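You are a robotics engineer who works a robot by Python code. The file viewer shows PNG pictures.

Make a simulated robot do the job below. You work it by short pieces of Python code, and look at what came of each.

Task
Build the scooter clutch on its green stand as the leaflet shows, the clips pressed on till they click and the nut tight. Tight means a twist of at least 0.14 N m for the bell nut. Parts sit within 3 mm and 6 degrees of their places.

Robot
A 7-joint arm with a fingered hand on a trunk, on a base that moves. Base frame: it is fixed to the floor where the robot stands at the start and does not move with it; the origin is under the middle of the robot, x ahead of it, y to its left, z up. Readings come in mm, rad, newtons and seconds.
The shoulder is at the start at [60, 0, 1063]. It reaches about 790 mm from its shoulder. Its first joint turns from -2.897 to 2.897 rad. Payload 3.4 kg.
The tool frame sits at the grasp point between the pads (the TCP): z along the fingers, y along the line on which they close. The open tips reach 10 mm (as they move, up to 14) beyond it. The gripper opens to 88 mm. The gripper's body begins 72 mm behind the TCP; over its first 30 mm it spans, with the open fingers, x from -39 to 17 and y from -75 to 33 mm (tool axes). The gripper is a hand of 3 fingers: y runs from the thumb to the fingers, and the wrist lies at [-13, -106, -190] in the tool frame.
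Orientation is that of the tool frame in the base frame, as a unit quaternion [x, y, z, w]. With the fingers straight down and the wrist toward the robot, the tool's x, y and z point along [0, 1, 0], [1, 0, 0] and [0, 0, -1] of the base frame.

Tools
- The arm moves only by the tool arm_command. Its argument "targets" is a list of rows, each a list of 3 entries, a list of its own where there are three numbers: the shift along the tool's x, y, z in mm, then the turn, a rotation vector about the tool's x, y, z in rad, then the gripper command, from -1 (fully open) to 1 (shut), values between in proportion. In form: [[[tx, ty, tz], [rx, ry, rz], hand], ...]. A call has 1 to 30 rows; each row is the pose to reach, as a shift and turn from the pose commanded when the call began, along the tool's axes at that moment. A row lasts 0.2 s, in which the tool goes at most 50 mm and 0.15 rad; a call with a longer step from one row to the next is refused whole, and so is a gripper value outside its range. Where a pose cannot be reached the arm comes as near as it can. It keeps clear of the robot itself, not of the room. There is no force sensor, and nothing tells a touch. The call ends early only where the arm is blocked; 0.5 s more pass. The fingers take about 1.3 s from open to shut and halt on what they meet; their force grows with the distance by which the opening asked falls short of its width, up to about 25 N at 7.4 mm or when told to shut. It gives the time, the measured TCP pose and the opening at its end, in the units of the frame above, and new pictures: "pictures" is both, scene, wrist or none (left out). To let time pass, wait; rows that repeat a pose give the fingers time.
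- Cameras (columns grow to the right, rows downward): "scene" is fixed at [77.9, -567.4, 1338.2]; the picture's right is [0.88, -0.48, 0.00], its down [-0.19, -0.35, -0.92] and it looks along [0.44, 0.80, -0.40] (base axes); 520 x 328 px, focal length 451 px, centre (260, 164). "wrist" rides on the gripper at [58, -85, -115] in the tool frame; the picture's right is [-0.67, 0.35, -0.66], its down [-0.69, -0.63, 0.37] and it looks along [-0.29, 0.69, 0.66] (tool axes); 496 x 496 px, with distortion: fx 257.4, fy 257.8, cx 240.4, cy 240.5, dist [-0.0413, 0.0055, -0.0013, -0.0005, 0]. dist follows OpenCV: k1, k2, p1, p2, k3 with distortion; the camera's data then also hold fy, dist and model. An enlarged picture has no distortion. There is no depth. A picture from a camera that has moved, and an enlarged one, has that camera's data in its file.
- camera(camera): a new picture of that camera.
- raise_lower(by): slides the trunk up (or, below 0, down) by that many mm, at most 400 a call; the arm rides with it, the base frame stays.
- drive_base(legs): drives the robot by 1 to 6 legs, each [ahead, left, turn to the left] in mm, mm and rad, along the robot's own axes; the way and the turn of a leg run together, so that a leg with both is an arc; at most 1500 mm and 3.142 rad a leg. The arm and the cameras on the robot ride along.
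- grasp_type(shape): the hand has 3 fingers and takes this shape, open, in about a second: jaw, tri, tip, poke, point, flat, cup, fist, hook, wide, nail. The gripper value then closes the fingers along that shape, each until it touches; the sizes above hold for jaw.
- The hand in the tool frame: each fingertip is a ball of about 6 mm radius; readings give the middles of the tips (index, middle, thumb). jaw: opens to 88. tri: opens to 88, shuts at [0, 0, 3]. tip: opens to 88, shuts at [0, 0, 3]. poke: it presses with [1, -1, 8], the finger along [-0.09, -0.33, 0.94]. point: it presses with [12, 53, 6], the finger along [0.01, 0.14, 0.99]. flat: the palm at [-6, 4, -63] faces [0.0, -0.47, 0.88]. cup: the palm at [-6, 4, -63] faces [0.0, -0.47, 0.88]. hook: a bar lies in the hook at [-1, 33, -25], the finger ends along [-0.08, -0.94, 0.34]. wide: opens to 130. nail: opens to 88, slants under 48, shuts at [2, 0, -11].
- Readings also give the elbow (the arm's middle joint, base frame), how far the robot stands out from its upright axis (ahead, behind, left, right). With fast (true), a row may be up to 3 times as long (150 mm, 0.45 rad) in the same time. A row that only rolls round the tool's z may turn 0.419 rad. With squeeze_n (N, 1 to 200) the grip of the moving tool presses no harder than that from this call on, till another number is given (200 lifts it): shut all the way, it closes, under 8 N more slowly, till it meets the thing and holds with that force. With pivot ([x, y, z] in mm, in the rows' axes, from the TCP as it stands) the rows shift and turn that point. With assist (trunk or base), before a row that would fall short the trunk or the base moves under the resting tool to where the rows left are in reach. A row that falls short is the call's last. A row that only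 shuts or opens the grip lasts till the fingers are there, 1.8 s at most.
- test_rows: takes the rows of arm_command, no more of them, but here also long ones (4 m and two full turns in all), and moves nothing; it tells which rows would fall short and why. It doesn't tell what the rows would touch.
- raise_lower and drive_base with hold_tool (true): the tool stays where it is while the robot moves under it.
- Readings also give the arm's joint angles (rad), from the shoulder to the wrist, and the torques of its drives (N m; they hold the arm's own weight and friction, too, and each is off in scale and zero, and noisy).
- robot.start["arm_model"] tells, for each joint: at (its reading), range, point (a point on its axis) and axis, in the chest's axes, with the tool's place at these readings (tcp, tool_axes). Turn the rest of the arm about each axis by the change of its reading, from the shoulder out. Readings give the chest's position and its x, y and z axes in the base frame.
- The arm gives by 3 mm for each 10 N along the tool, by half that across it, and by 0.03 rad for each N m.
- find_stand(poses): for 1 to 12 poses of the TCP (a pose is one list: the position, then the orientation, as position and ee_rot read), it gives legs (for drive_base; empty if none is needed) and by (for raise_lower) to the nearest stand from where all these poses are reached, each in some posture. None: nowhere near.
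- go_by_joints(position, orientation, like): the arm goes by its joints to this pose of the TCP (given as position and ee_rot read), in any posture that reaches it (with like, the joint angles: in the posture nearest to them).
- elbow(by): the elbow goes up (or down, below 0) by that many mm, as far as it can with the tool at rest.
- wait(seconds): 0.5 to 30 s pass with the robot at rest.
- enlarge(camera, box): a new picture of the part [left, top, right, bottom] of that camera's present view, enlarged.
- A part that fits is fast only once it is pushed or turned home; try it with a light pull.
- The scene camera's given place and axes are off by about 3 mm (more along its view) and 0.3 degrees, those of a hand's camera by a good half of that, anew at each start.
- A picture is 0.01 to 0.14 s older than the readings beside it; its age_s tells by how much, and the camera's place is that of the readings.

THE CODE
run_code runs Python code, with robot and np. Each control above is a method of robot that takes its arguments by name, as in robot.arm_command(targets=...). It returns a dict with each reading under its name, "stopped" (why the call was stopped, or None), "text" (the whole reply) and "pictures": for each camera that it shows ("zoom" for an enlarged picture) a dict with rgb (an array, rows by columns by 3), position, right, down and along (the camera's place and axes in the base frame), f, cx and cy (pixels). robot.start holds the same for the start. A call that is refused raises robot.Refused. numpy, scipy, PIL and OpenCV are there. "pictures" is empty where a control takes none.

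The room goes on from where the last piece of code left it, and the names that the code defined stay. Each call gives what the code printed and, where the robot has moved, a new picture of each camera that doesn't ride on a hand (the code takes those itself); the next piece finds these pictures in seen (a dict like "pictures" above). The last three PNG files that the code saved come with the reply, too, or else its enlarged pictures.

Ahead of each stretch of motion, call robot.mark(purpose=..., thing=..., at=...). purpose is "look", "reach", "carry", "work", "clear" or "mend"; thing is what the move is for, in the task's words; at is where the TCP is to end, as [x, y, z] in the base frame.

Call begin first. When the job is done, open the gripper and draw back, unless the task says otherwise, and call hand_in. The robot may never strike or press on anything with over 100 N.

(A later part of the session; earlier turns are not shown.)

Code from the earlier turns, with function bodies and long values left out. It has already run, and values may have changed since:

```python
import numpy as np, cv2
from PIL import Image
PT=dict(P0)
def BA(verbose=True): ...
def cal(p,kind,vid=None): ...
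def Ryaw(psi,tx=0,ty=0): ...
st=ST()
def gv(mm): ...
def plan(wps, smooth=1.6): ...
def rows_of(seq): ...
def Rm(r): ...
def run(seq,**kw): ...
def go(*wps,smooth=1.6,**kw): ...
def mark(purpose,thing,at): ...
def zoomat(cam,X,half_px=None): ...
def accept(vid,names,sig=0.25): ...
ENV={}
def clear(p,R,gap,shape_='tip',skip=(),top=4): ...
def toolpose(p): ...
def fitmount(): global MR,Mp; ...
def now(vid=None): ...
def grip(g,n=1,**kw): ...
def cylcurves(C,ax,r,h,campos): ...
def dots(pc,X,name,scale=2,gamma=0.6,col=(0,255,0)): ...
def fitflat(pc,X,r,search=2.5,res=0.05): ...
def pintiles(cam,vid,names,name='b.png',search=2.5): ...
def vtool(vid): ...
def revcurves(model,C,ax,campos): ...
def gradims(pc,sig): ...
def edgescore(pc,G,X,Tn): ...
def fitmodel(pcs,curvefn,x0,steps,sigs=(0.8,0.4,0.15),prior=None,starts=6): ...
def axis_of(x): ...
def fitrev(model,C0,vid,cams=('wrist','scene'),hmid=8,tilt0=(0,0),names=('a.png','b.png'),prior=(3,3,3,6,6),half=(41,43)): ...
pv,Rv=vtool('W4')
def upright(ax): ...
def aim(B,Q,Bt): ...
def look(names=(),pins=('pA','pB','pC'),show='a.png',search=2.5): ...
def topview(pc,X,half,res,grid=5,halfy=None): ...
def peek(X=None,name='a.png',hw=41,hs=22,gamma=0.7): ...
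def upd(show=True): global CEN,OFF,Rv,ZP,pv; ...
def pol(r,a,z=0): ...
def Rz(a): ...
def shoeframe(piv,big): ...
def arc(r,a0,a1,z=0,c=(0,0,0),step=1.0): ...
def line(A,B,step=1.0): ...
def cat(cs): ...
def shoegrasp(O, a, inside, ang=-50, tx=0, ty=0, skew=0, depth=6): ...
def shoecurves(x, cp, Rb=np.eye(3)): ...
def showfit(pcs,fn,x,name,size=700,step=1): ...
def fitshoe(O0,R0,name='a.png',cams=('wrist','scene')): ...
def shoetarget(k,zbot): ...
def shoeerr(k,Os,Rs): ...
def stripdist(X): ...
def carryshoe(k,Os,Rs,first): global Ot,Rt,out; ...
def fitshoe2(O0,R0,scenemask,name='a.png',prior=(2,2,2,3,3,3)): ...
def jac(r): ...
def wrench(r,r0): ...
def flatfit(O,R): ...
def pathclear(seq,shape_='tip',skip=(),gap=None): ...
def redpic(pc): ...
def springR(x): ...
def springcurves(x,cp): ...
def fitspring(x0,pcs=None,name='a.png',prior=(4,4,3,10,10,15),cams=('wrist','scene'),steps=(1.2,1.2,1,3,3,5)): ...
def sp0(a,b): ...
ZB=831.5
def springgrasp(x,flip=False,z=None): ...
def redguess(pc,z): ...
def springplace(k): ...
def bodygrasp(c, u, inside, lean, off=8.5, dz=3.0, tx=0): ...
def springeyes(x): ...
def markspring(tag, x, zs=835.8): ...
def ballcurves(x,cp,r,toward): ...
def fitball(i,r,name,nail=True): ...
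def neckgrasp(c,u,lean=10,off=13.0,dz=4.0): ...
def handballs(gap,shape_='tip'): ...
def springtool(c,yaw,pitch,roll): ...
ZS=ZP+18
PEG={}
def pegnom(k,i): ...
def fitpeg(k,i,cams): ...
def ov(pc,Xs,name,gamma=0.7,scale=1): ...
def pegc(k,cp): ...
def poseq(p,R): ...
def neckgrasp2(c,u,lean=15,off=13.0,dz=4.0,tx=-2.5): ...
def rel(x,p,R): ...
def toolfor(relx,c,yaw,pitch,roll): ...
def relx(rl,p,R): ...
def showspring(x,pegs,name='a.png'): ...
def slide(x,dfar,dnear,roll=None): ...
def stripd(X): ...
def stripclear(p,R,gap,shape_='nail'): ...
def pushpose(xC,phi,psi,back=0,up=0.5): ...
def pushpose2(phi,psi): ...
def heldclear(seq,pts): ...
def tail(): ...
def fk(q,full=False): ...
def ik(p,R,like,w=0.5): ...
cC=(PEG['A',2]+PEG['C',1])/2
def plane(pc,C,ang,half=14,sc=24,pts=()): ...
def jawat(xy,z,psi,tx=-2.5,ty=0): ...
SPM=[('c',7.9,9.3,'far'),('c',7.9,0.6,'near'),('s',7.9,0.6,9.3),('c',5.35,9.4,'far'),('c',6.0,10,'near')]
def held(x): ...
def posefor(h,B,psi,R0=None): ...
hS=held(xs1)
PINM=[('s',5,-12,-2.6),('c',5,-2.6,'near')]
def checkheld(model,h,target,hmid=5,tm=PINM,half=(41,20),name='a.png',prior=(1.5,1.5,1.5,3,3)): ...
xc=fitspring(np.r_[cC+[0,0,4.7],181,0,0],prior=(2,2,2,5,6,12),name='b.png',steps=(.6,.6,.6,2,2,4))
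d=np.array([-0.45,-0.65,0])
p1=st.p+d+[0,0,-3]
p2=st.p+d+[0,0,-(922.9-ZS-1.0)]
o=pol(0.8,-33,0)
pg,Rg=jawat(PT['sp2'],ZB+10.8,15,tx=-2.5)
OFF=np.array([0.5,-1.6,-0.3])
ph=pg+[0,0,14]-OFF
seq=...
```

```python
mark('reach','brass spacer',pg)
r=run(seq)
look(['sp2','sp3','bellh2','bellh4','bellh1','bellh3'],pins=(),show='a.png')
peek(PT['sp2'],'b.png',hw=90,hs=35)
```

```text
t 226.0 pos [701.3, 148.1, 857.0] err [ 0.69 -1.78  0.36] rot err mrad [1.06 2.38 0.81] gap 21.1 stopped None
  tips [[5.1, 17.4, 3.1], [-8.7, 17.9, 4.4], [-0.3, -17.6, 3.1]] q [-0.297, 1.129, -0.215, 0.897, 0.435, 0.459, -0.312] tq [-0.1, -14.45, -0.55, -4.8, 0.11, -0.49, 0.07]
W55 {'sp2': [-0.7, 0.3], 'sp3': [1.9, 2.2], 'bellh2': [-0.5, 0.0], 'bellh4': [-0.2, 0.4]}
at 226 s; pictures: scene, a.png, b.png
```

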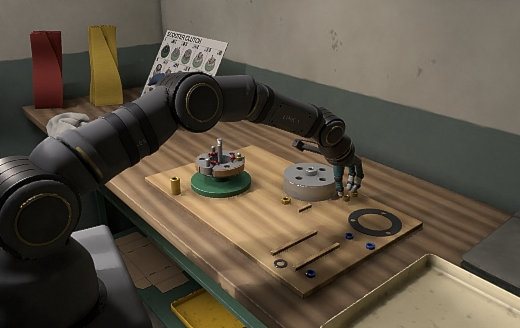

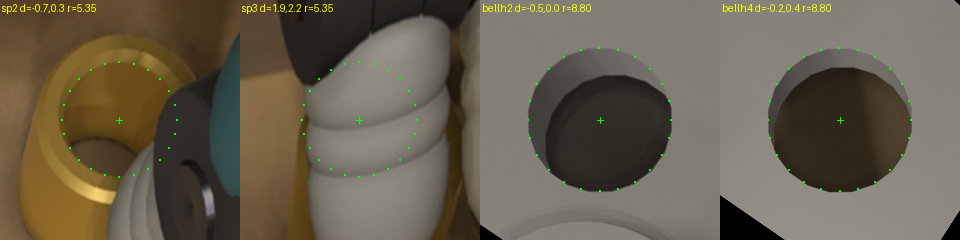

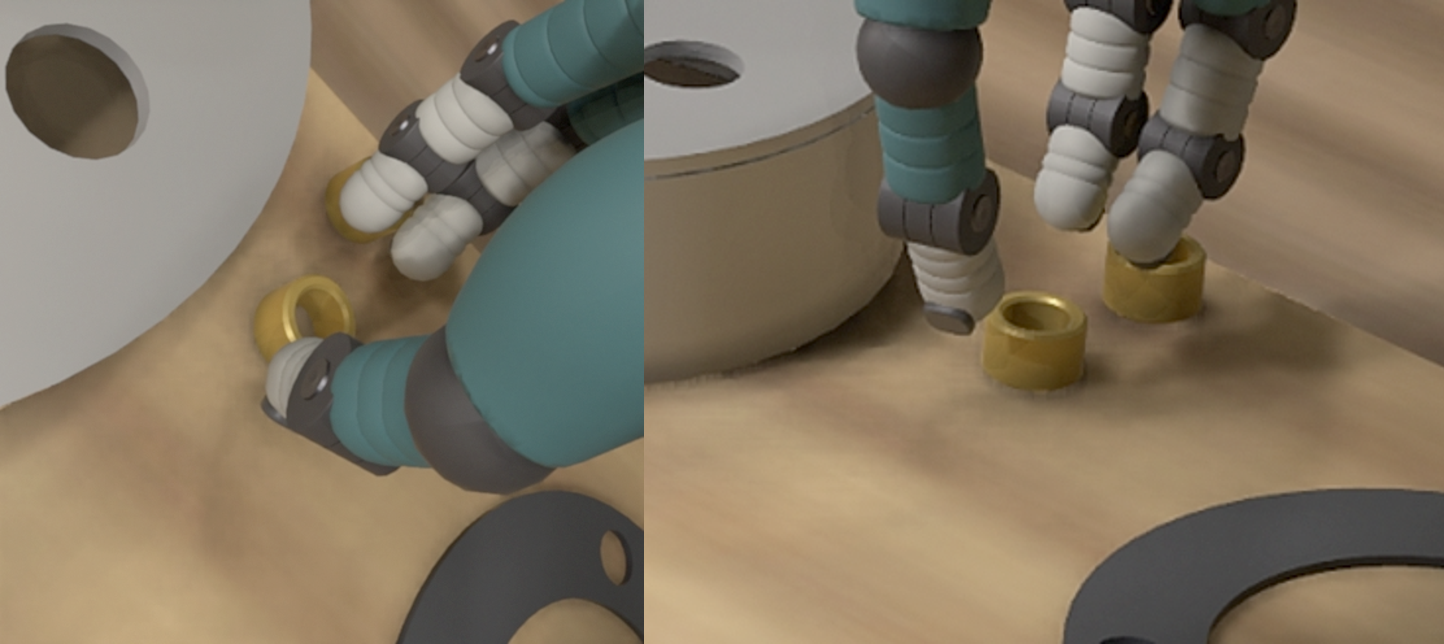

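```python
accept(st.vid,['sp2','bellh2','bellh4'],0.25);BA(False);upd()
def jawat(xy,z,psi,tx=-2.0,ty=0,c=(-2,0.9)):
    R=Ryaw(psi,tx,ty);return np.r_[xy[:2],z-3]-R@np.array([c[0],c[1],3.]),R
pg,Rg=jawat(PT['sp2'],ZB+11.0,15);print(clear(pg,Rg,23,'jaw',top=2))
r=go(dict(p=pg-OFF+[0,0,5],R=Rg,v=8),dict(p=pg-OFF,v=4),smooth=1.0)
r=grip(1,squeeze_n=8)
look(['bellh2','bellh4'],pins=(),show=None);accept(st.vid,['bellh2','bellh4'],0.25);BA(False);upd()
xs2=fitrev(SPM,np.r_[PT['sp2'][:2],ZB],st.vid,hmid=5,half=(41,20),prior=(2,2,1,3,3))
print(pv,[pv+Rv@np.array(t)-xs2[:3] for t in st.last['fingertips']],held(xs2))
```

```text
OFF [ 0.12 -1.64 -0.41] rot [ 0.25  3.55 -1.29] CEN [477.94 359.49 917.9 ]
[(2.8, 'index', 'sp3'), (2.8, 'middle', 'sp3')]
t 227.3 pos [698.5, 148.6, 843.0] err [-0.66 -0.85  0.13] rot err mrad [-4.27 -2.74  1.91] gap 21.1 stopped None
  tips [[5.1, 17.4, 3.1], [-8.7, 17.9, 4.4], [-0.3, -17.6, 3.1]] q [-0.298, 1.157, -0.215, 0.892, 0.431, 0.443, -0.311] tq [-0.09, -14.28, -0.74, -4.85, 0.07, -0.26, 0.07]
t 228.5 pos [698.3, 148.5, 842.8] err [-0.86 -0.95 -0.07] rot err mrad [-4.27 -2.74  1.91] gap 7.0 stopped None
  tips [[5.7, 9.0, 3.3], [-8.8, 9.0, 3.1], [0.5, -11.1, 3.1]] q [-0.298, 1.157, -0.215, 0.892, 0.431, 0.443, -0.311] tq [0.21, -14.16, -0.49, -5.0, 0.08, -0.47, 0.05]
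W56 {'bellh2': [-0.1, 0.5], 'bellh4': [-0.2, 0.2]}
OFF [-0.58 -1.91  0.25] rot [-4.21  0.81  1.35] CEN [477.94 359.49 917.88]
fit bottom [699.51 145.84 831.67] tilt deg (top toward +x,+y) [ 1.19 -0.62] score 0.177
[698.58 147.54 843.12] [array([6.38, 9.56, 8.43]), array([10.14, -4.44,  8.69]), array([-11.67,  -0.69,   7.99])] (array([-1.84,  0.08, 11.47]), array([-0.02,  0.05, -1.  ]))
at 228 s; pictures: scene, a.png
```

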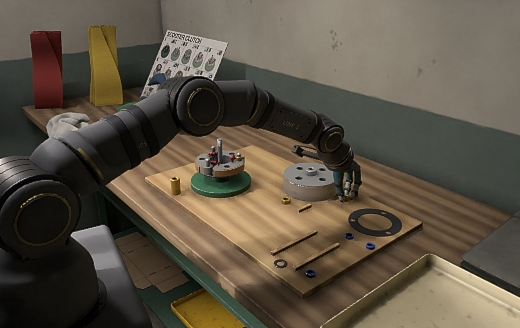

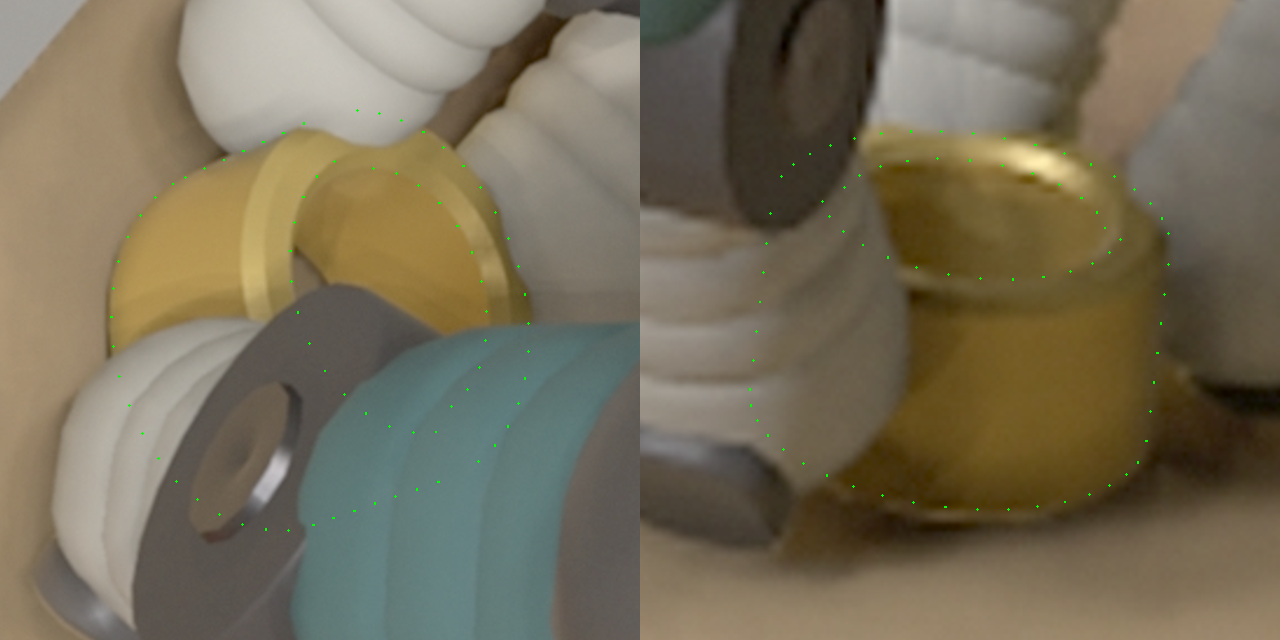

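```python
hS=held(xs2);ax=np.array([-0.012,0.043,-1.]);hS=(hS[0],ax/np.linalg.norm(ax))
pH,RH=posefor(hS,PT['pC']+[0,0,4.5],11);OFF=np.array([0.4,-1.2,-0.2]);pHc=pH-OFF
seq=plan([dict(p=st.p+[0,0,14],v=12),dict(p=st.p+[-8,8,68],v=35),dict(p=[560,385,945],R=RH,v=48),dict(p=pHc+[8,1,7],v=35),dict(p=pHc+[0,0,3],v=12),dict(p=pHc,v=6)])
print(len(seq),pathclear(seq,'jaw',gap=8),heldclear(seq[:-2],[(hS[0]-[0,0,5],8)]));print(robot.test_rows(targets=rows_of(seq))['text'])
mark('carry','brass spacer',pH)
r=run(seq,squeeze_n=8)
look([],show='b.png')
```

```text
14 [(8.1, 'thumb', 'pC', 13), (9.5, 'thumb', 'pC', 12), (9.7, 'middle', 'sp3', 0)] (8.1, 'pC', 11)
every row is in reach
fingertips at the last pose, as now bent (base frame): [[487.0, 415.0, 931.0], [491.0, 400.0, 930.0], [468.0, 405.0, 930.0]]
t 231.8 pos [478.6, 406.7, 933.8] err [-0.23 -1.77 -0.26] rot err mrad [0.63 0.16 4.97] gap 5.6 stopped None
  tips [[5.7, 9.0, 3.3], [-8.8, 9.0, 3.1], [0.7, -10.1, 3.4]] q [-1.391, 0.866, -0.803, 1.358, 0.213, 0.56, 0.618] tq [0.55, -11.34, -3.31, -4.69, -0.1, -0.31, 0.09]
W57 {'pA': [-0.5, -0.4], 'pB': [2.0, 1.6], 'pC': [-2.5, 0.6]}
at 232 s; pictures: scene, b.png
```

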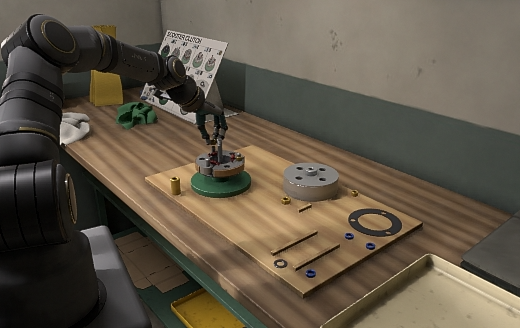

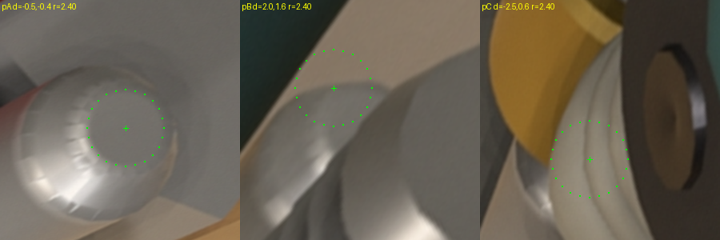

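```python
accept(st.vid,['pA'],0.25);BA(False);upd()
def fitpin(n_,cams=('wrist',),model=[('s',5,-17,-2.6),('c',5,-2.6,'near')]):
    P=PT[n_];out=[]
    for c in cams:
        p=zoomat(c,P-[0,0,8],41 if c=='wrist' else 20);pc=cal(p,c,st.vid if c=='wrist' else None)
        fn=lambda x,cp:revcurves(model,np.r_[x,P[2]],[0,0,1],cp);x,s=fitmodel([pc],fn,P[:2],[.7,.7],sigs=(.6,.25),prior=np.array([1.5,1.5]),starts=3)
        print(c,'pin seen at',x-P[:2],'%.2f'%s);out.append((p,pc,x))
    return out
fitpin('pC',('wrist','scene'))
x=checkheld(SPM,hS,PT['pC'])
```

```text
OFF [-0.11 -0.73  0.25] rot [ 1.47 -0.96  2.15] CEN [477.92 359.48 917.89]
wrist pin seen at [0.   0.16] 0.22
scene pin seen at [0.14 1.17] 0.27
fit bottom [479.87 406.36 922.9 ] tilt deg (top toward +x,+y) [ 1.68 -0.58] score 0.214
predicted err [-0.47  0.5   4.95] fit err [-0.27  0.92  4.96]
at 232 s; pictures: tmp.png, a.png
```

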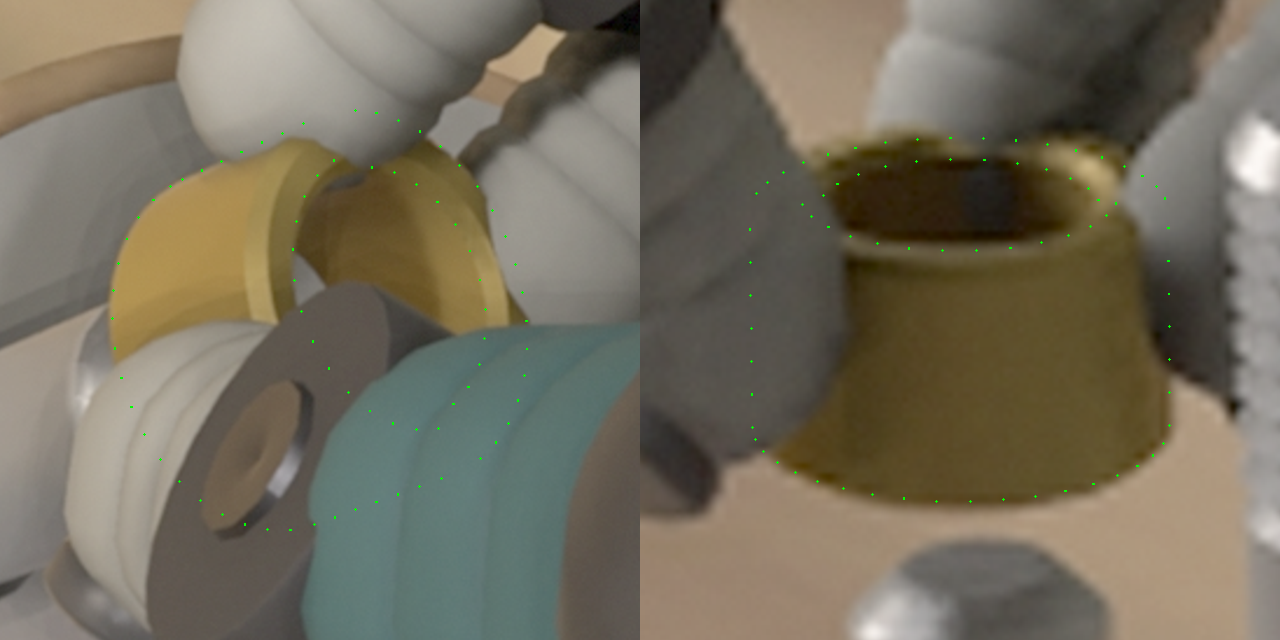

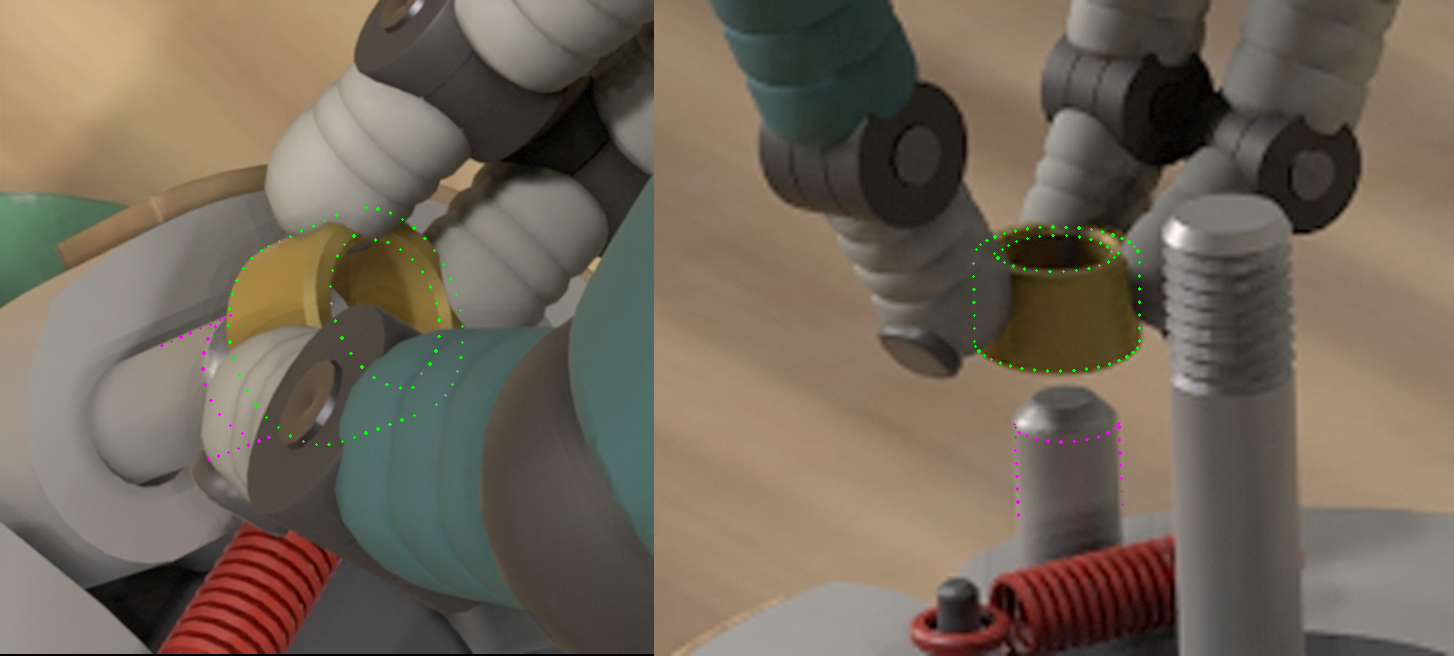

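```python
d=np.array([0.35,-0.55,0]);p1=st.p+d+[0,0,-3];p2=st.p+d+[0,0,-(922.9-ZS-1.8)]
mark('carry','brass spacer',p2+OFF)
r=go(dict(p=p1,v=3),dict(p=p1+[0,0,-6],v=4),dict(p=p2,v=6),smooth=1.0,squeeze_n=8)
peek(PT['pC']-[0,0,12],'a.png',hw=50,hs=20)
```

```text
t 233.3 pos [479.4, 406.6, 912.2] err [ 0.22 -1.32 -0.02] rot err mrad [0.69 0.15 2.16] gap 5.7 stopped None
  tips [[6.2, 7.9, 3.3], [-8.8, 9.0, 3.1], [-0.2, -10.8, 2.9]] q [-1.382, 0.902, -0.784, 1.372, 0.222, 0.515, 0.628] tq [0.4, -11.52, -3.32, -4.3, -0.07, -0.44, 0.07]
at 233 s; pictures: scene, a.png
```

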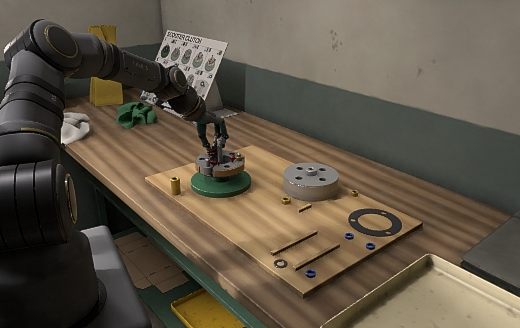

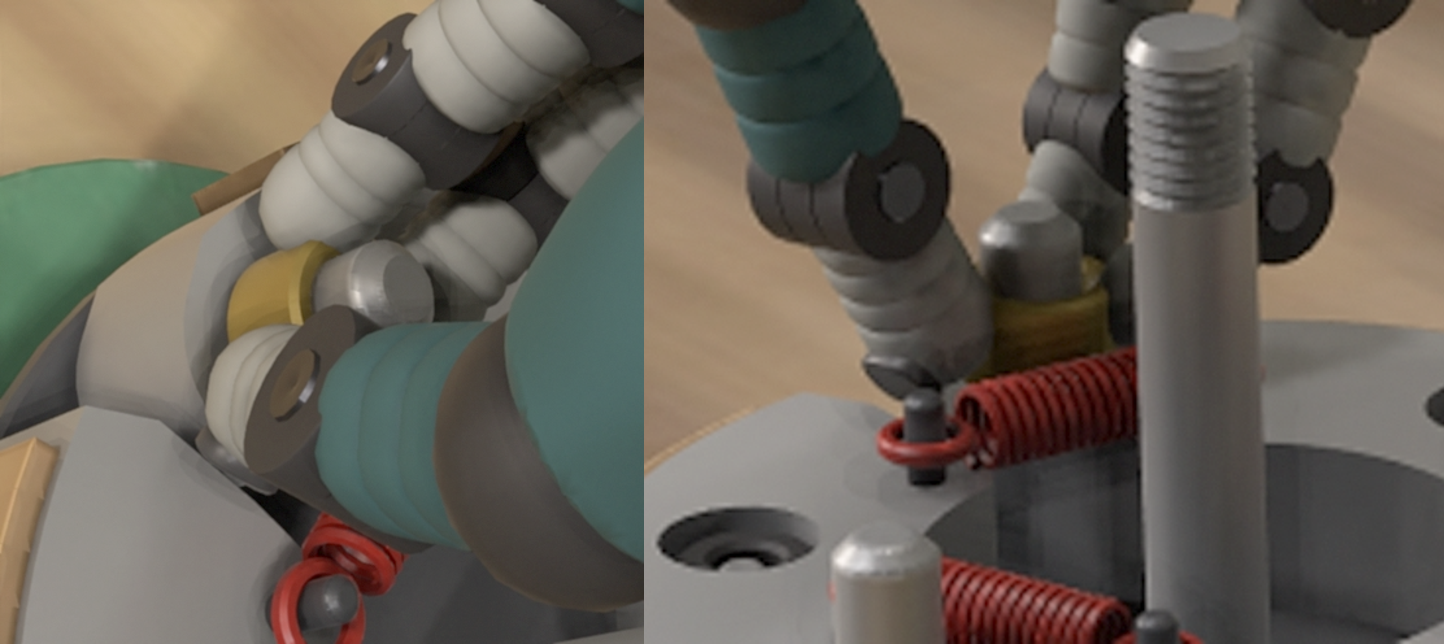

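```python
ENV['spC']=(PT['pC'][:2].copy(),8,ZS+10);del ENV['sp3']
mark('clear','brass spacer',st.p+[0,0,24])
o=pol(0.8,87,0)
r=run([(st.p+o*.5,st.R,gv(12)),(st.p+o,st.R,gv(19)),(st.p+o,st.R,gv(19))],squeeze_n=8)
pg,Rg=jawat(PT['sp3'],ZB+11,8,tx=-4.5);OFF=np.array([0.1,-1.7,-0.2]);ph=pg+[0,0,14]-OFF
seq=plan([dict(p=st.p+[0,0,10],v=9),dict(p=st.p+[4,2,27],v=18),dict(p=[565,385,942],g=gv(23),v=45),dict(p=ph+[-22,14,62],R=Rg,v=48),dict(p=ph+[0,0,15],v=30),dict(p=ph,v=12)])
print(len(seq),pathclear(seq[2:],'jaw'),clear(pg,Rg,23,'jaw',top=2));print(robot.test_rows(targets=rows_of(seq+[(pg-OFF,Rg,gv(23))]))['text'])
peek(PT['pC']-[0,0,12],'a.png',hw=50,hs=20)
```

```text
t 235.0 pos [478.9, 408.0, 911.5] err [-0.32 -0.72 -0.72] rot err mrad [0.63 0.16 4.97] gap 19.3 stopped None
  tips [[5.4, 14.5, 3.1], [-8.7, 14.5, 4.2], [0.3, -16.4, 1.9]] q [-1.382, 0.906, -0.784, 1.368, 0.222, 0.517, 0.63] tq [0.22, -12.18, -3.39, -4.24, -0.09, -0.38, 0.06]
15 [(8.4, 'thumb', 'pC', 0), (17.2, 'thumb', 'bell', 12), (17.6, 'thumb', 'bell', 11)] [(15.2, 'thumb', 'bell'), (40.2, 'index', 'bell')]
every row is in reach
fingertips at the last pose, as now bent (base frame): [[745.0, 164.0, 840.0], [748.0, 151.0, 839.0], [715.0, 155.0, 839.0]]
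at 235 s; pictures: scene, a.png
```

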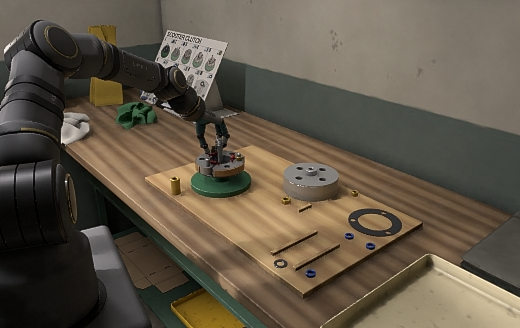

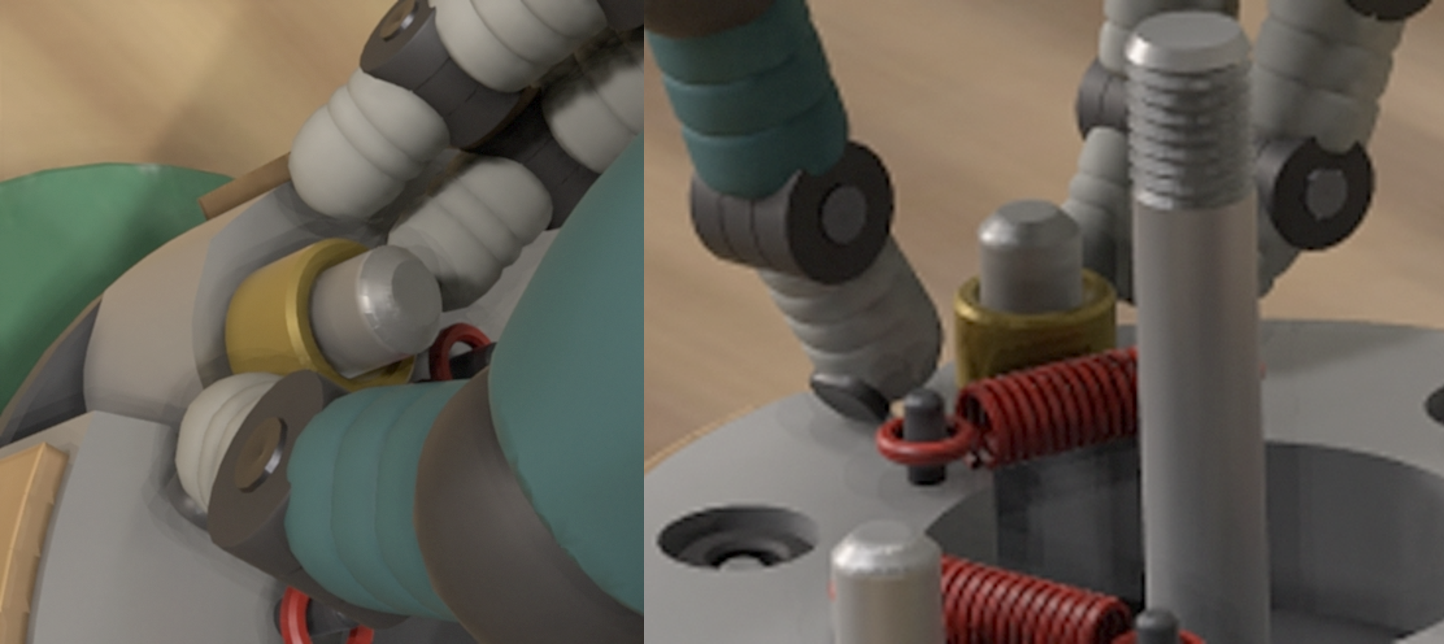

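```python
mark('reach','brass spacer',pg)
r=run(seq)
look(['sp3','bellh2','bellh4','ringh2'],pins=(),show='a.png')
peek(PT['sp3'],'b.png',hw=90,hs=35)
```

```text
t 238.4 pos [731.1, 156.6, 856.0] err [ 0.32 -1.68 -0.62] rot err mrad [ 1.19  6.31 -0.76] gap 23.3 stopped None
  tips [[5.0, 16.0, 3.3], [-9.5, 16.6, 3.2], [0.0, -17.9, 1.8]] q [-0.326, 1.346, -0.372, 0.527, 0.38, 0.585, -0.007] tq [0.07, -15.79, -0.81, -4.91, 0.09, -0.52, 0.01]
W58 {'sp3': [0.8, 1.4], 'bellh2': [0.0, 0.6], 'bellh4': [0.0, 0.8], 'ringh2': [-0.2, 0.5]}
at 238 s; pictures: scene, a.png, b.png
```

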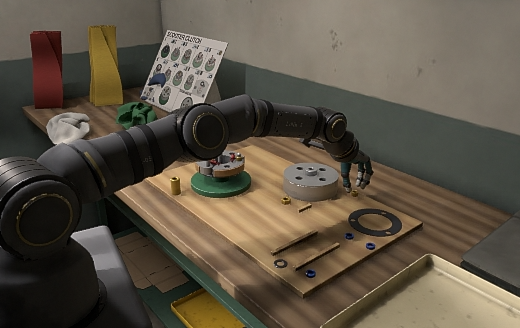

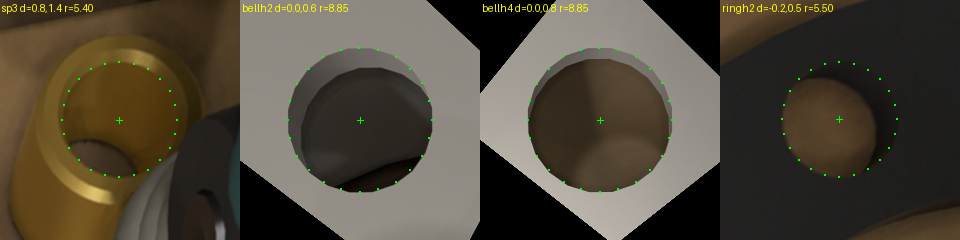

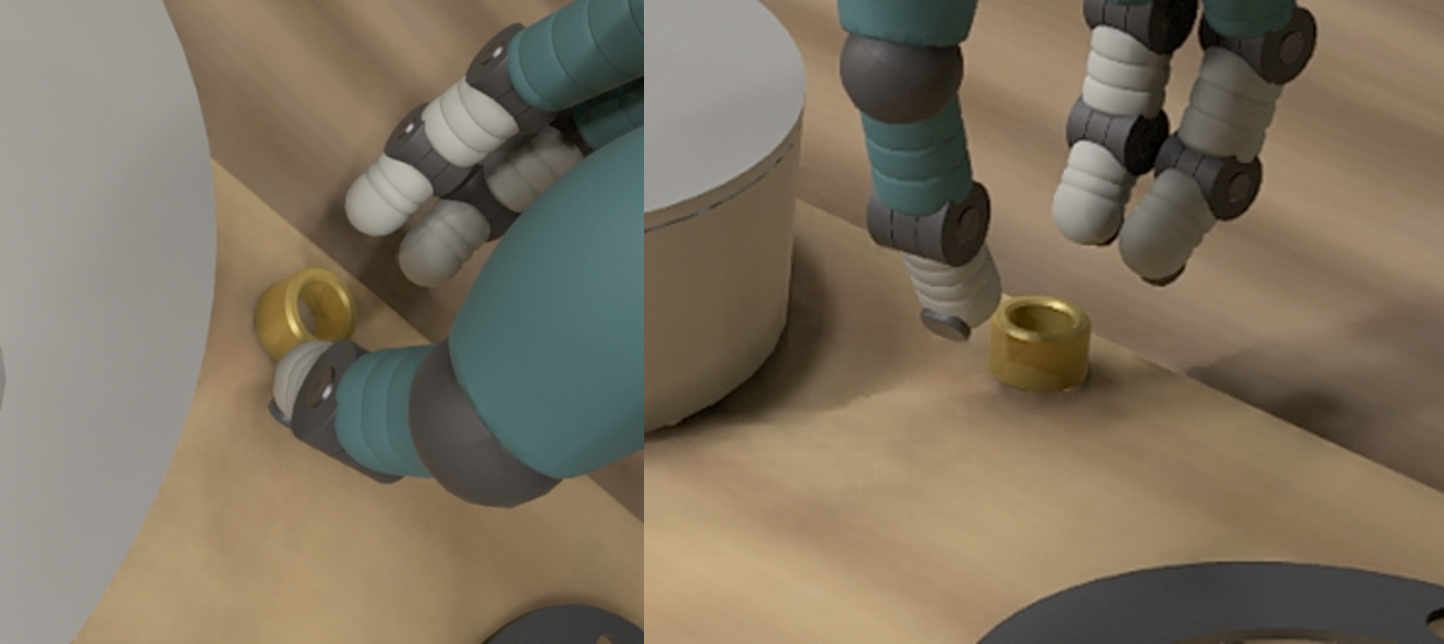

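```python
accept(st.vid,['sp3','bellh2','bellh4','ringh2'],0.25);BA(False);upd()
pg,Rg=jawat(PT['sp3'],ZB+11.0,8,tx=-3,c=(-2,0.4))
r=go(dict(p=pg-OFF+[0,0,5],R=Rg,v=8),dict(p=pg-OFF,v=4),smooth=1.0)
r=grip(1,squeeze_n=8)
look(['bellh2','bellh4','ringh2'],pins=(),show=None);accept(st.vid,['bellh2','bellh4','ringh2'],0.25);BA(False);upd()
xs3=fitrev(SPM,np.r_[PT['sp3'][:2],ZB],st.vid,hmid=5,half=(41,20),prior=(2,2,1,3,3))
print(pv,[pv+Rv@np.array(t)-xs3[:3] for t in st.last['fingertips']],held(xs3))
```

```text
OFF [ 0.65 -2.38 -0.48] rot [-0.53  6.19  1.02] CEN [477.91 359.49 917.84]
t 239.6 pos [731.3, 158.5, 842.5] err [ 0.38 -0.64 -0.46] rot err mrad [ 3.64 -2.69 -0.76] gap 23.3 stopped None
  tips [[5.0, 16.0, 3.3], [-9.5, 16.6, 3.2], [0.0, -17.9, 1.8]] q [-0.3, 1.443, -0.384, 0.374, 0.372, 0.651, 0.031] tq [0.37, -14.87, -0.84, -5.07, 0.01, -0.37, 0.11]
t 240.8 pos [731.4, 158.3, 842.6] err [ 0.48 -0.84 -0.36] rot err mrad [ 3.64 -2.69 -0.76] gap 8.7 stopped None
  tips [[5.2, 7.5, 3.1], [-9.6, 9.1, 4.5], [-0.3, -12.4, 1.8]] q [-0.3, 1.443, -0.384, 0.374, 0.372, 0.653, 0.031] tq [0.16, -15.24, -0.67, -4.84, 0.02, -0.45, 0.06]
W59 {'bellh2': [-0.4, 0.3], 'bellh4': [-0.0, 0.8], 'ringh2': [-0.5, 1.4]}
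OFF [ 0.74 -1.21 -0.27] rot [ 3.94 -0.56  1.43] CEN [477.91 359.5  917.8 ]
fit bottom [730.4  155.33 831.31] tilt deg (top toward +x,+y) [0.94 0.09] score 0.212
[731.66 157.93 842.69] [array([8.11, 8.83, 8.7 ]), array([11.84, -5.58,  7.33]), array([-10.86,   0.58,   8.92])] (array([-2.44, -2.22, 11.27]), array([ 0.  ,  0.07, -1.  ]))
at 241 s; pictures: scene, a.png
```

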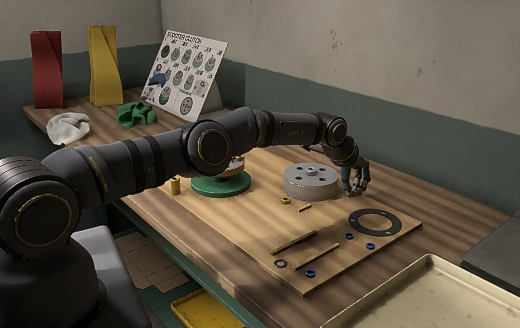

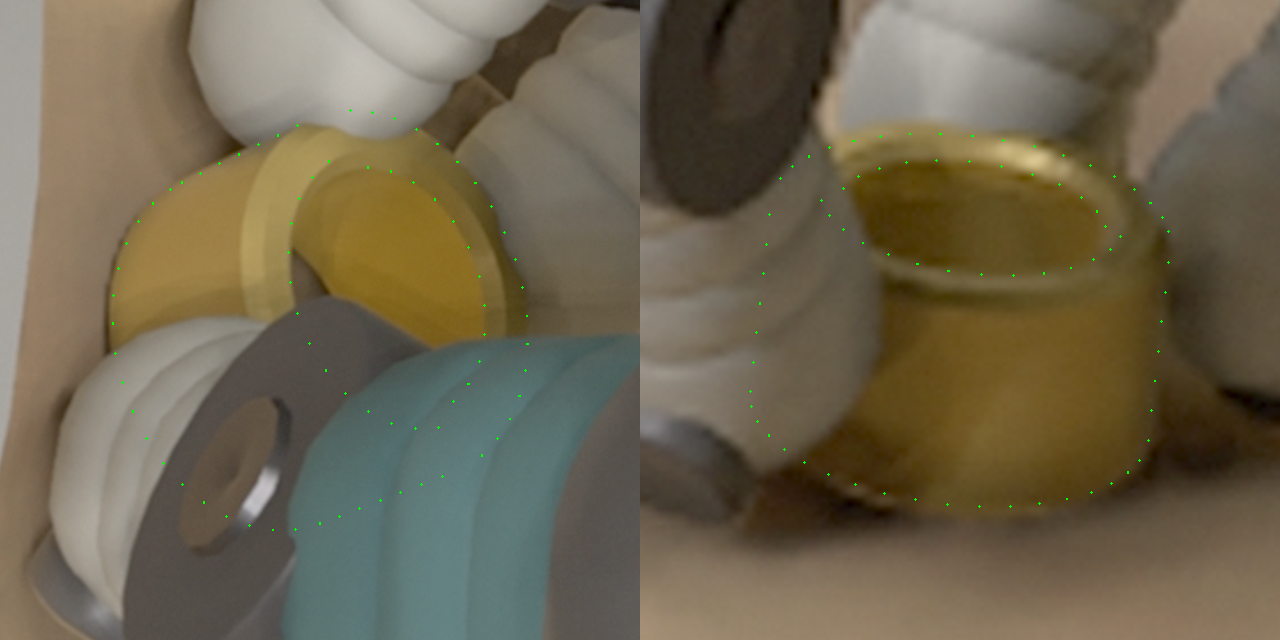

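```python
hS=held(xs3);ax=np.array([-0.005,0.058,-1.]);hS=(hS[0],ax/np.linalg.norm(ax))
pH,RH=posefor(hS,PT['pA']+[0,0,4.5],-76);OFF=np.array([0.2,-1.5,-0.4]);pHc=pH-OFF
seq=plan([dict(p=st.p+[-1,0,14],v=12),dict(p=st.p+[-18,0,66],R=Ryaw(0,-4),v=35),dict(p=[455,275,945],R=Ryaw(-68,-3),v=42),dict(p=pHc+[0,-8,7],R=RH,v=32),dict(p=pHc+[0,0,3],v=12),dict(p=pHc,v=6)])
print(len(seq),pathclear(seq,'jaw',gap=8),heldclear(seq[:-2],[(hS[0]-[0,0,5],8)]));print(robot.test_rows(targets=rows_of(seq))['text'])
def simq(seq):
    q=np.array(st.last['joint angles']);o=[]
    for p,R,g in seq: q,e=ik(p,R,q);o.append(q)
    return np.array(o)
print(simq(seq)[::2])
```

```text
17 [(7.3, 'thumb', 'pA', 16), (8.8, 'thumb', 'pA', 15), (12.7, 'thumb', 'pA', 14)] (8.1, 'pA', 14)
every row is in reach
fingertips at the last pose, as now bent (base frame): [[447.0, 331.0, 931.0], [432.0, 327.0, 930.0], [437.0, 351.0, 931.0]]
[[-0.31  1.42 -0.39  0.4   0.37  0.65  0.03]
 [-0.41  1.21 -0.44  0.69  0.36  0.59  0.11]
 [-0.7   1.04 -0.68  1.04  0.3   0.57  0.46]
 [-1.    1.03 -0.92  1.22  0.26  0.69  0.85]
 [-1.22  1.05 -1.05  1.28  0.23  0.91  1.17]
 [-1.35  1.09 -1.12  1.26  0.24  1.17  1.45]
 [-1.41  1.12 -1.14  1.16  0.28  1.45  1.69]
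 [-1.26  1.26 -1.09  0.73  0.35  1.76  1.9 ]
 [-1.21  1.31 -1.07  0.6   0.37  1.82  1.95]]
at 241 s; pictures: scene
```

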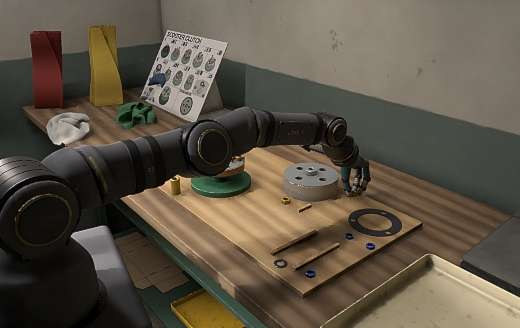

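```python
mark('carry','brass spacer',pH)
r=run(seq,squeeze_n=8)
look([],show='b.png')
```

```text
t 244.6 pos [439.2, 338.0, 934.4] err [-0.36 -1.14  0.35] rot err mrad [-2.15  1.87  0.33] gap 7.8 stopped None
  tips [[5.2, 7.5, 3.1], [-9.7, 7.5, 3.8], [1.6, -12.0, 2.0]] q [-1.222, 1.311, -1.098, 0.623, 0.391, 1.812, 1.934] tq [0.31, -13.9, -2.94, -2.81, -0.39, 0.13, 0.03]
W60 {'pA': [1.4, 1.3], 'pB': [0.2, -0.1], 'pC': [0.3, 0.0]}
at 245 s; pictures: scene, b.png
```

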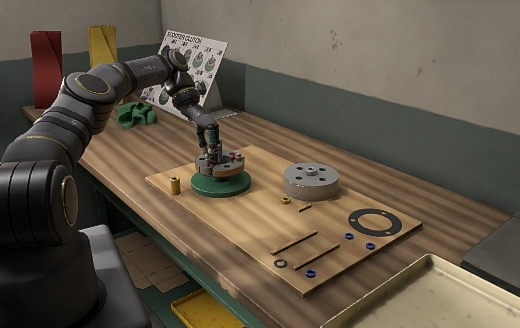

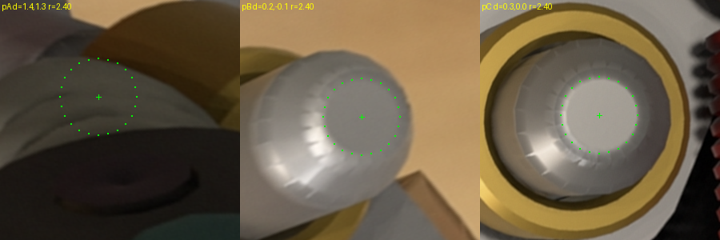

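```python
accept(st.vid,['pB','pC'],0.2);BA(False);upd()
fitpin('pA',('wrist','scene'))
x=checkheld(SPM,hS,PT['pA'])
```

```text
OFF [-0.12 -1.34 -0.13] rot [-2.19  0.26 -0.14] CEN [477.92 359.5  917.79]
wrist pin seen at [0.08 0.45] 0.19
scene pin seen at [0.52 1.62] 0.28
fit bottom [437.03 339.34 920.48] tilt deg (top toward +x,+y) [1.52 3.86] score 0.124
predicted err [-0.33  0.13  4.78] fit err [0.06 0.78 2.71]
at 245 s; pictures: tmp.png, a.png
```

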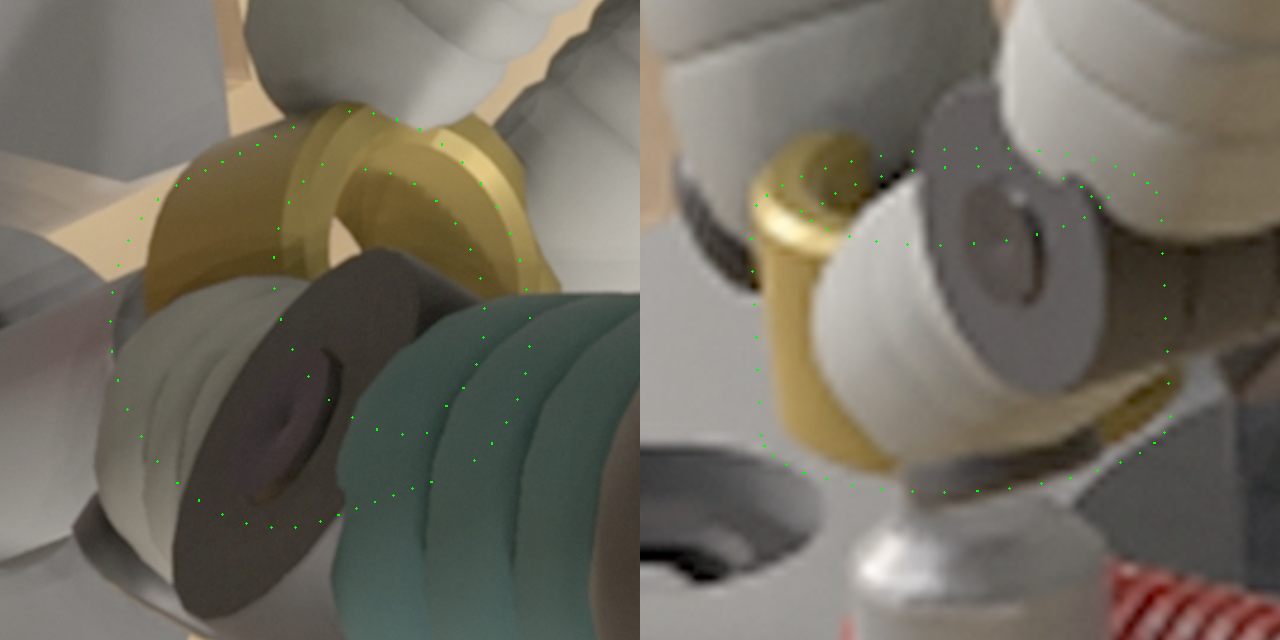

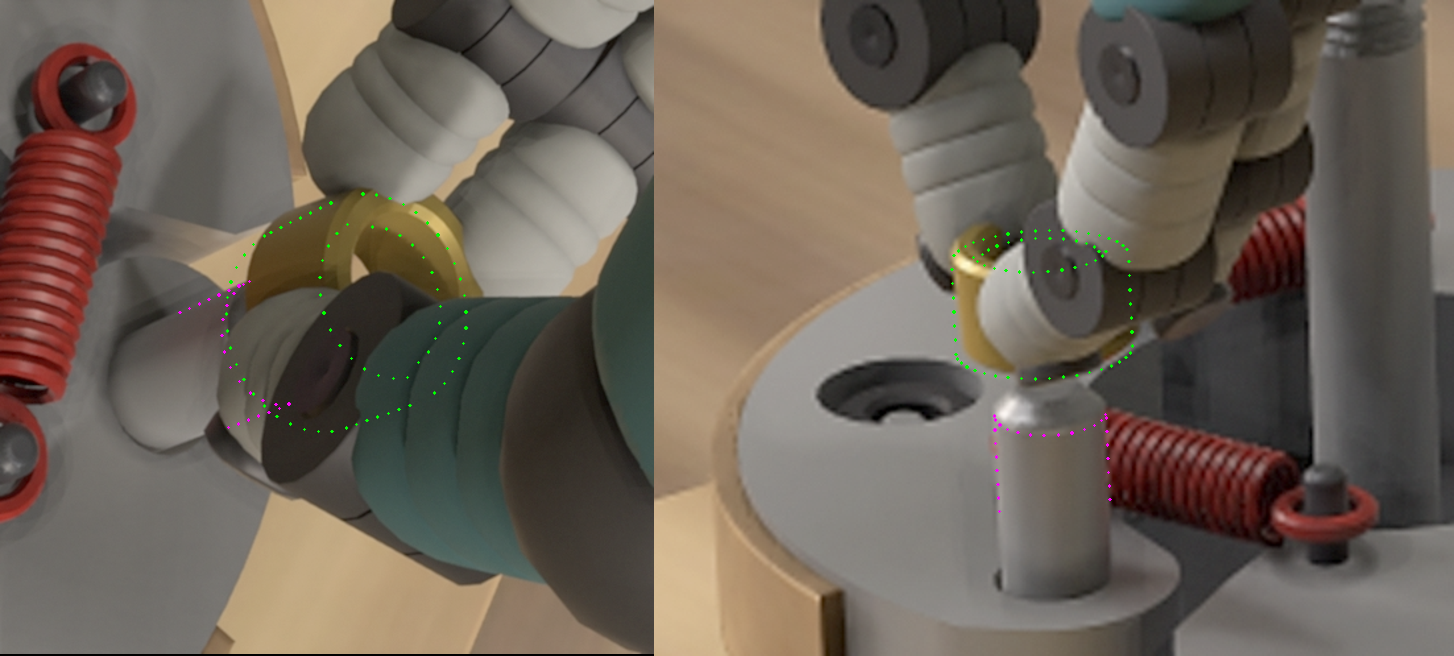

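```python
def checkheld(model,h,target,hmid=5,tm=PINM,half=(41,20),name='a.png',prior=(.7,.7,.5,3,3),cams=('wrist','scene'),steps=(.4,.4,.3,1.5,1.5)):
    B0=pv+Rv@h[0];ax=Rv@h[1];t0=np.degrees(np.arctan(ax[:2]/ax[2]))
    pcs={c:cal(zoomat(c,B0+[0,0,hmid/2],hf),c,st.vid if c=='wrist' else None) for c,hf in zip(('wrist','scene'),half)}
    fn=lambda x,cp:revcurves(model,x[:3],axis_of(x),cp)
    x,s=fitmodel([pcs[c] for c in cams],fn,list(B0)+list(t0),steps,prior=np.array(prior),sigs=(.5,.3,.15))
    ims=[]
    for c,sc in(('wrist',1.32),('scene',2)):
        pc=pcs[c];cp=np.array(pc['position'])
        ims.append(ov(pc,[(fn(x,cp)[0][::2],(0,255,0)),(revcurves(tm,np.array(target),[0,0,1],cp)[0][::2],(255,0,255))],None,scale=sc))
    im=Image.new('RGB',(ims[0].width+800,656));im.paste(ims[0],(0,0));im.paste(ims[1].crop((120,0,920,656)),(ims[0].width,0));im.save(name)
    print('predicted err',B0-target,t0,'fit err',x[:3]-target,'tilt',x[3:],'%.2f'%s);return x
x=checkheld(SPM,hS,PT['pA'],half=(30,14))
```

```text
predicted err [-0.33  0.13  4.78] [0.01 0.13] fit err [0.63 0.22 4.55] tilt [-3.72  0.7 ] 0.16
at 245 s; pictures: a.png
```

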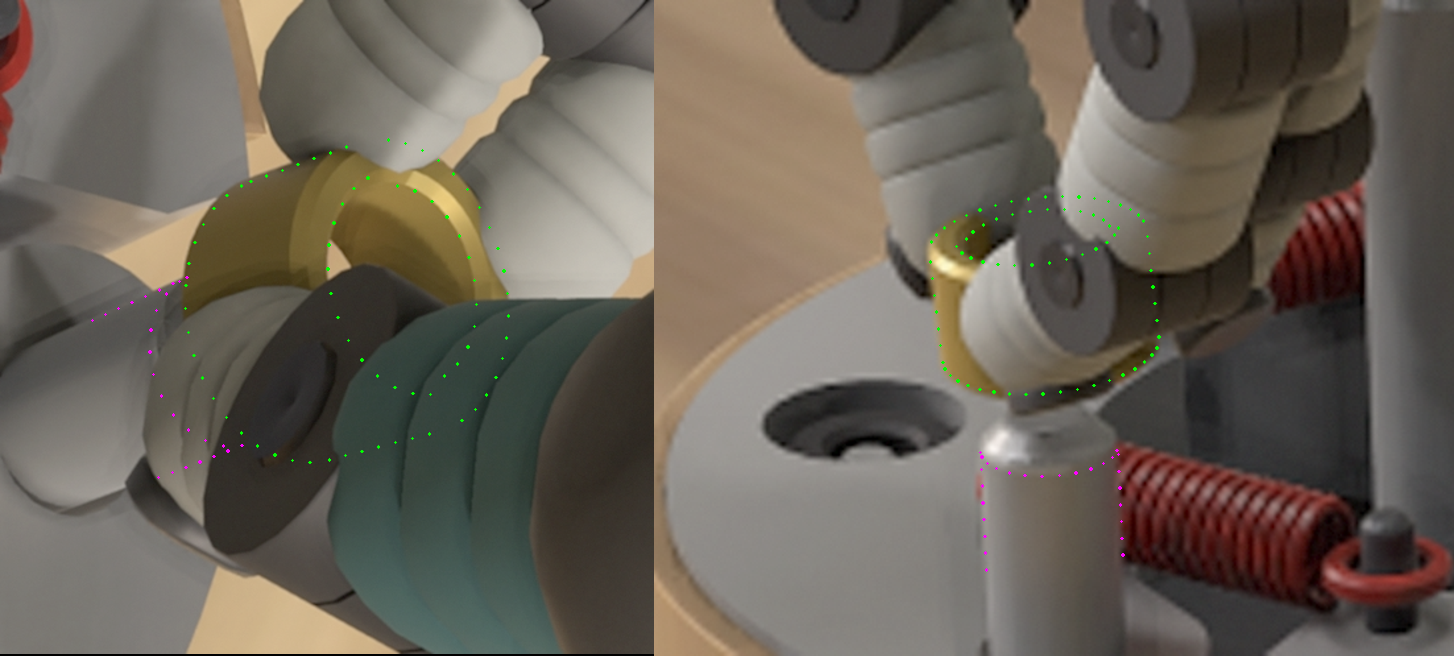

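```python
Q=upright(axis_of(np.r_[0,0,0,-3.2,0.5]))
p1,R1=aim(x[:3]-OFF,Q,PT['pA']+[0.1,0.15,1.6]-OFF);p2=p1+[0,0,-(PT['pA'][2]+1.6-ZS-1.8)]
mark('carry','brass spacer',p2+OFF)
r=go(dict(p=p1,R=R1,v=2.5),dict(p=p1+[0,0,-6],v=4),dict(p=p2,v=6),smooth=1.0,squeeze_n=8)
peek(PT['pA']-[0,0,12],'a.png',hw=50,hs=20)
```

```text
t 246.3 pos [440.2, 337.4, 912.4] err [ 0.52 -1.57 -0.25] rot err mrad [-1.55  1.59  0.81] gap 6.8 stopped None
  tips [[5.2, 7.5, 3.1], [-9.7, 7.5, 3.8], [-0.2, -12.6, 3.0]] q [-1.161, 1.358, -1.058, 0.545, 0.417, 1.834, 1.934] tq [0.1, -13.91, -3.02, -2.19, -0.62, 0.03, 0.11]
at 246 s; pictures: scene, a.png
```

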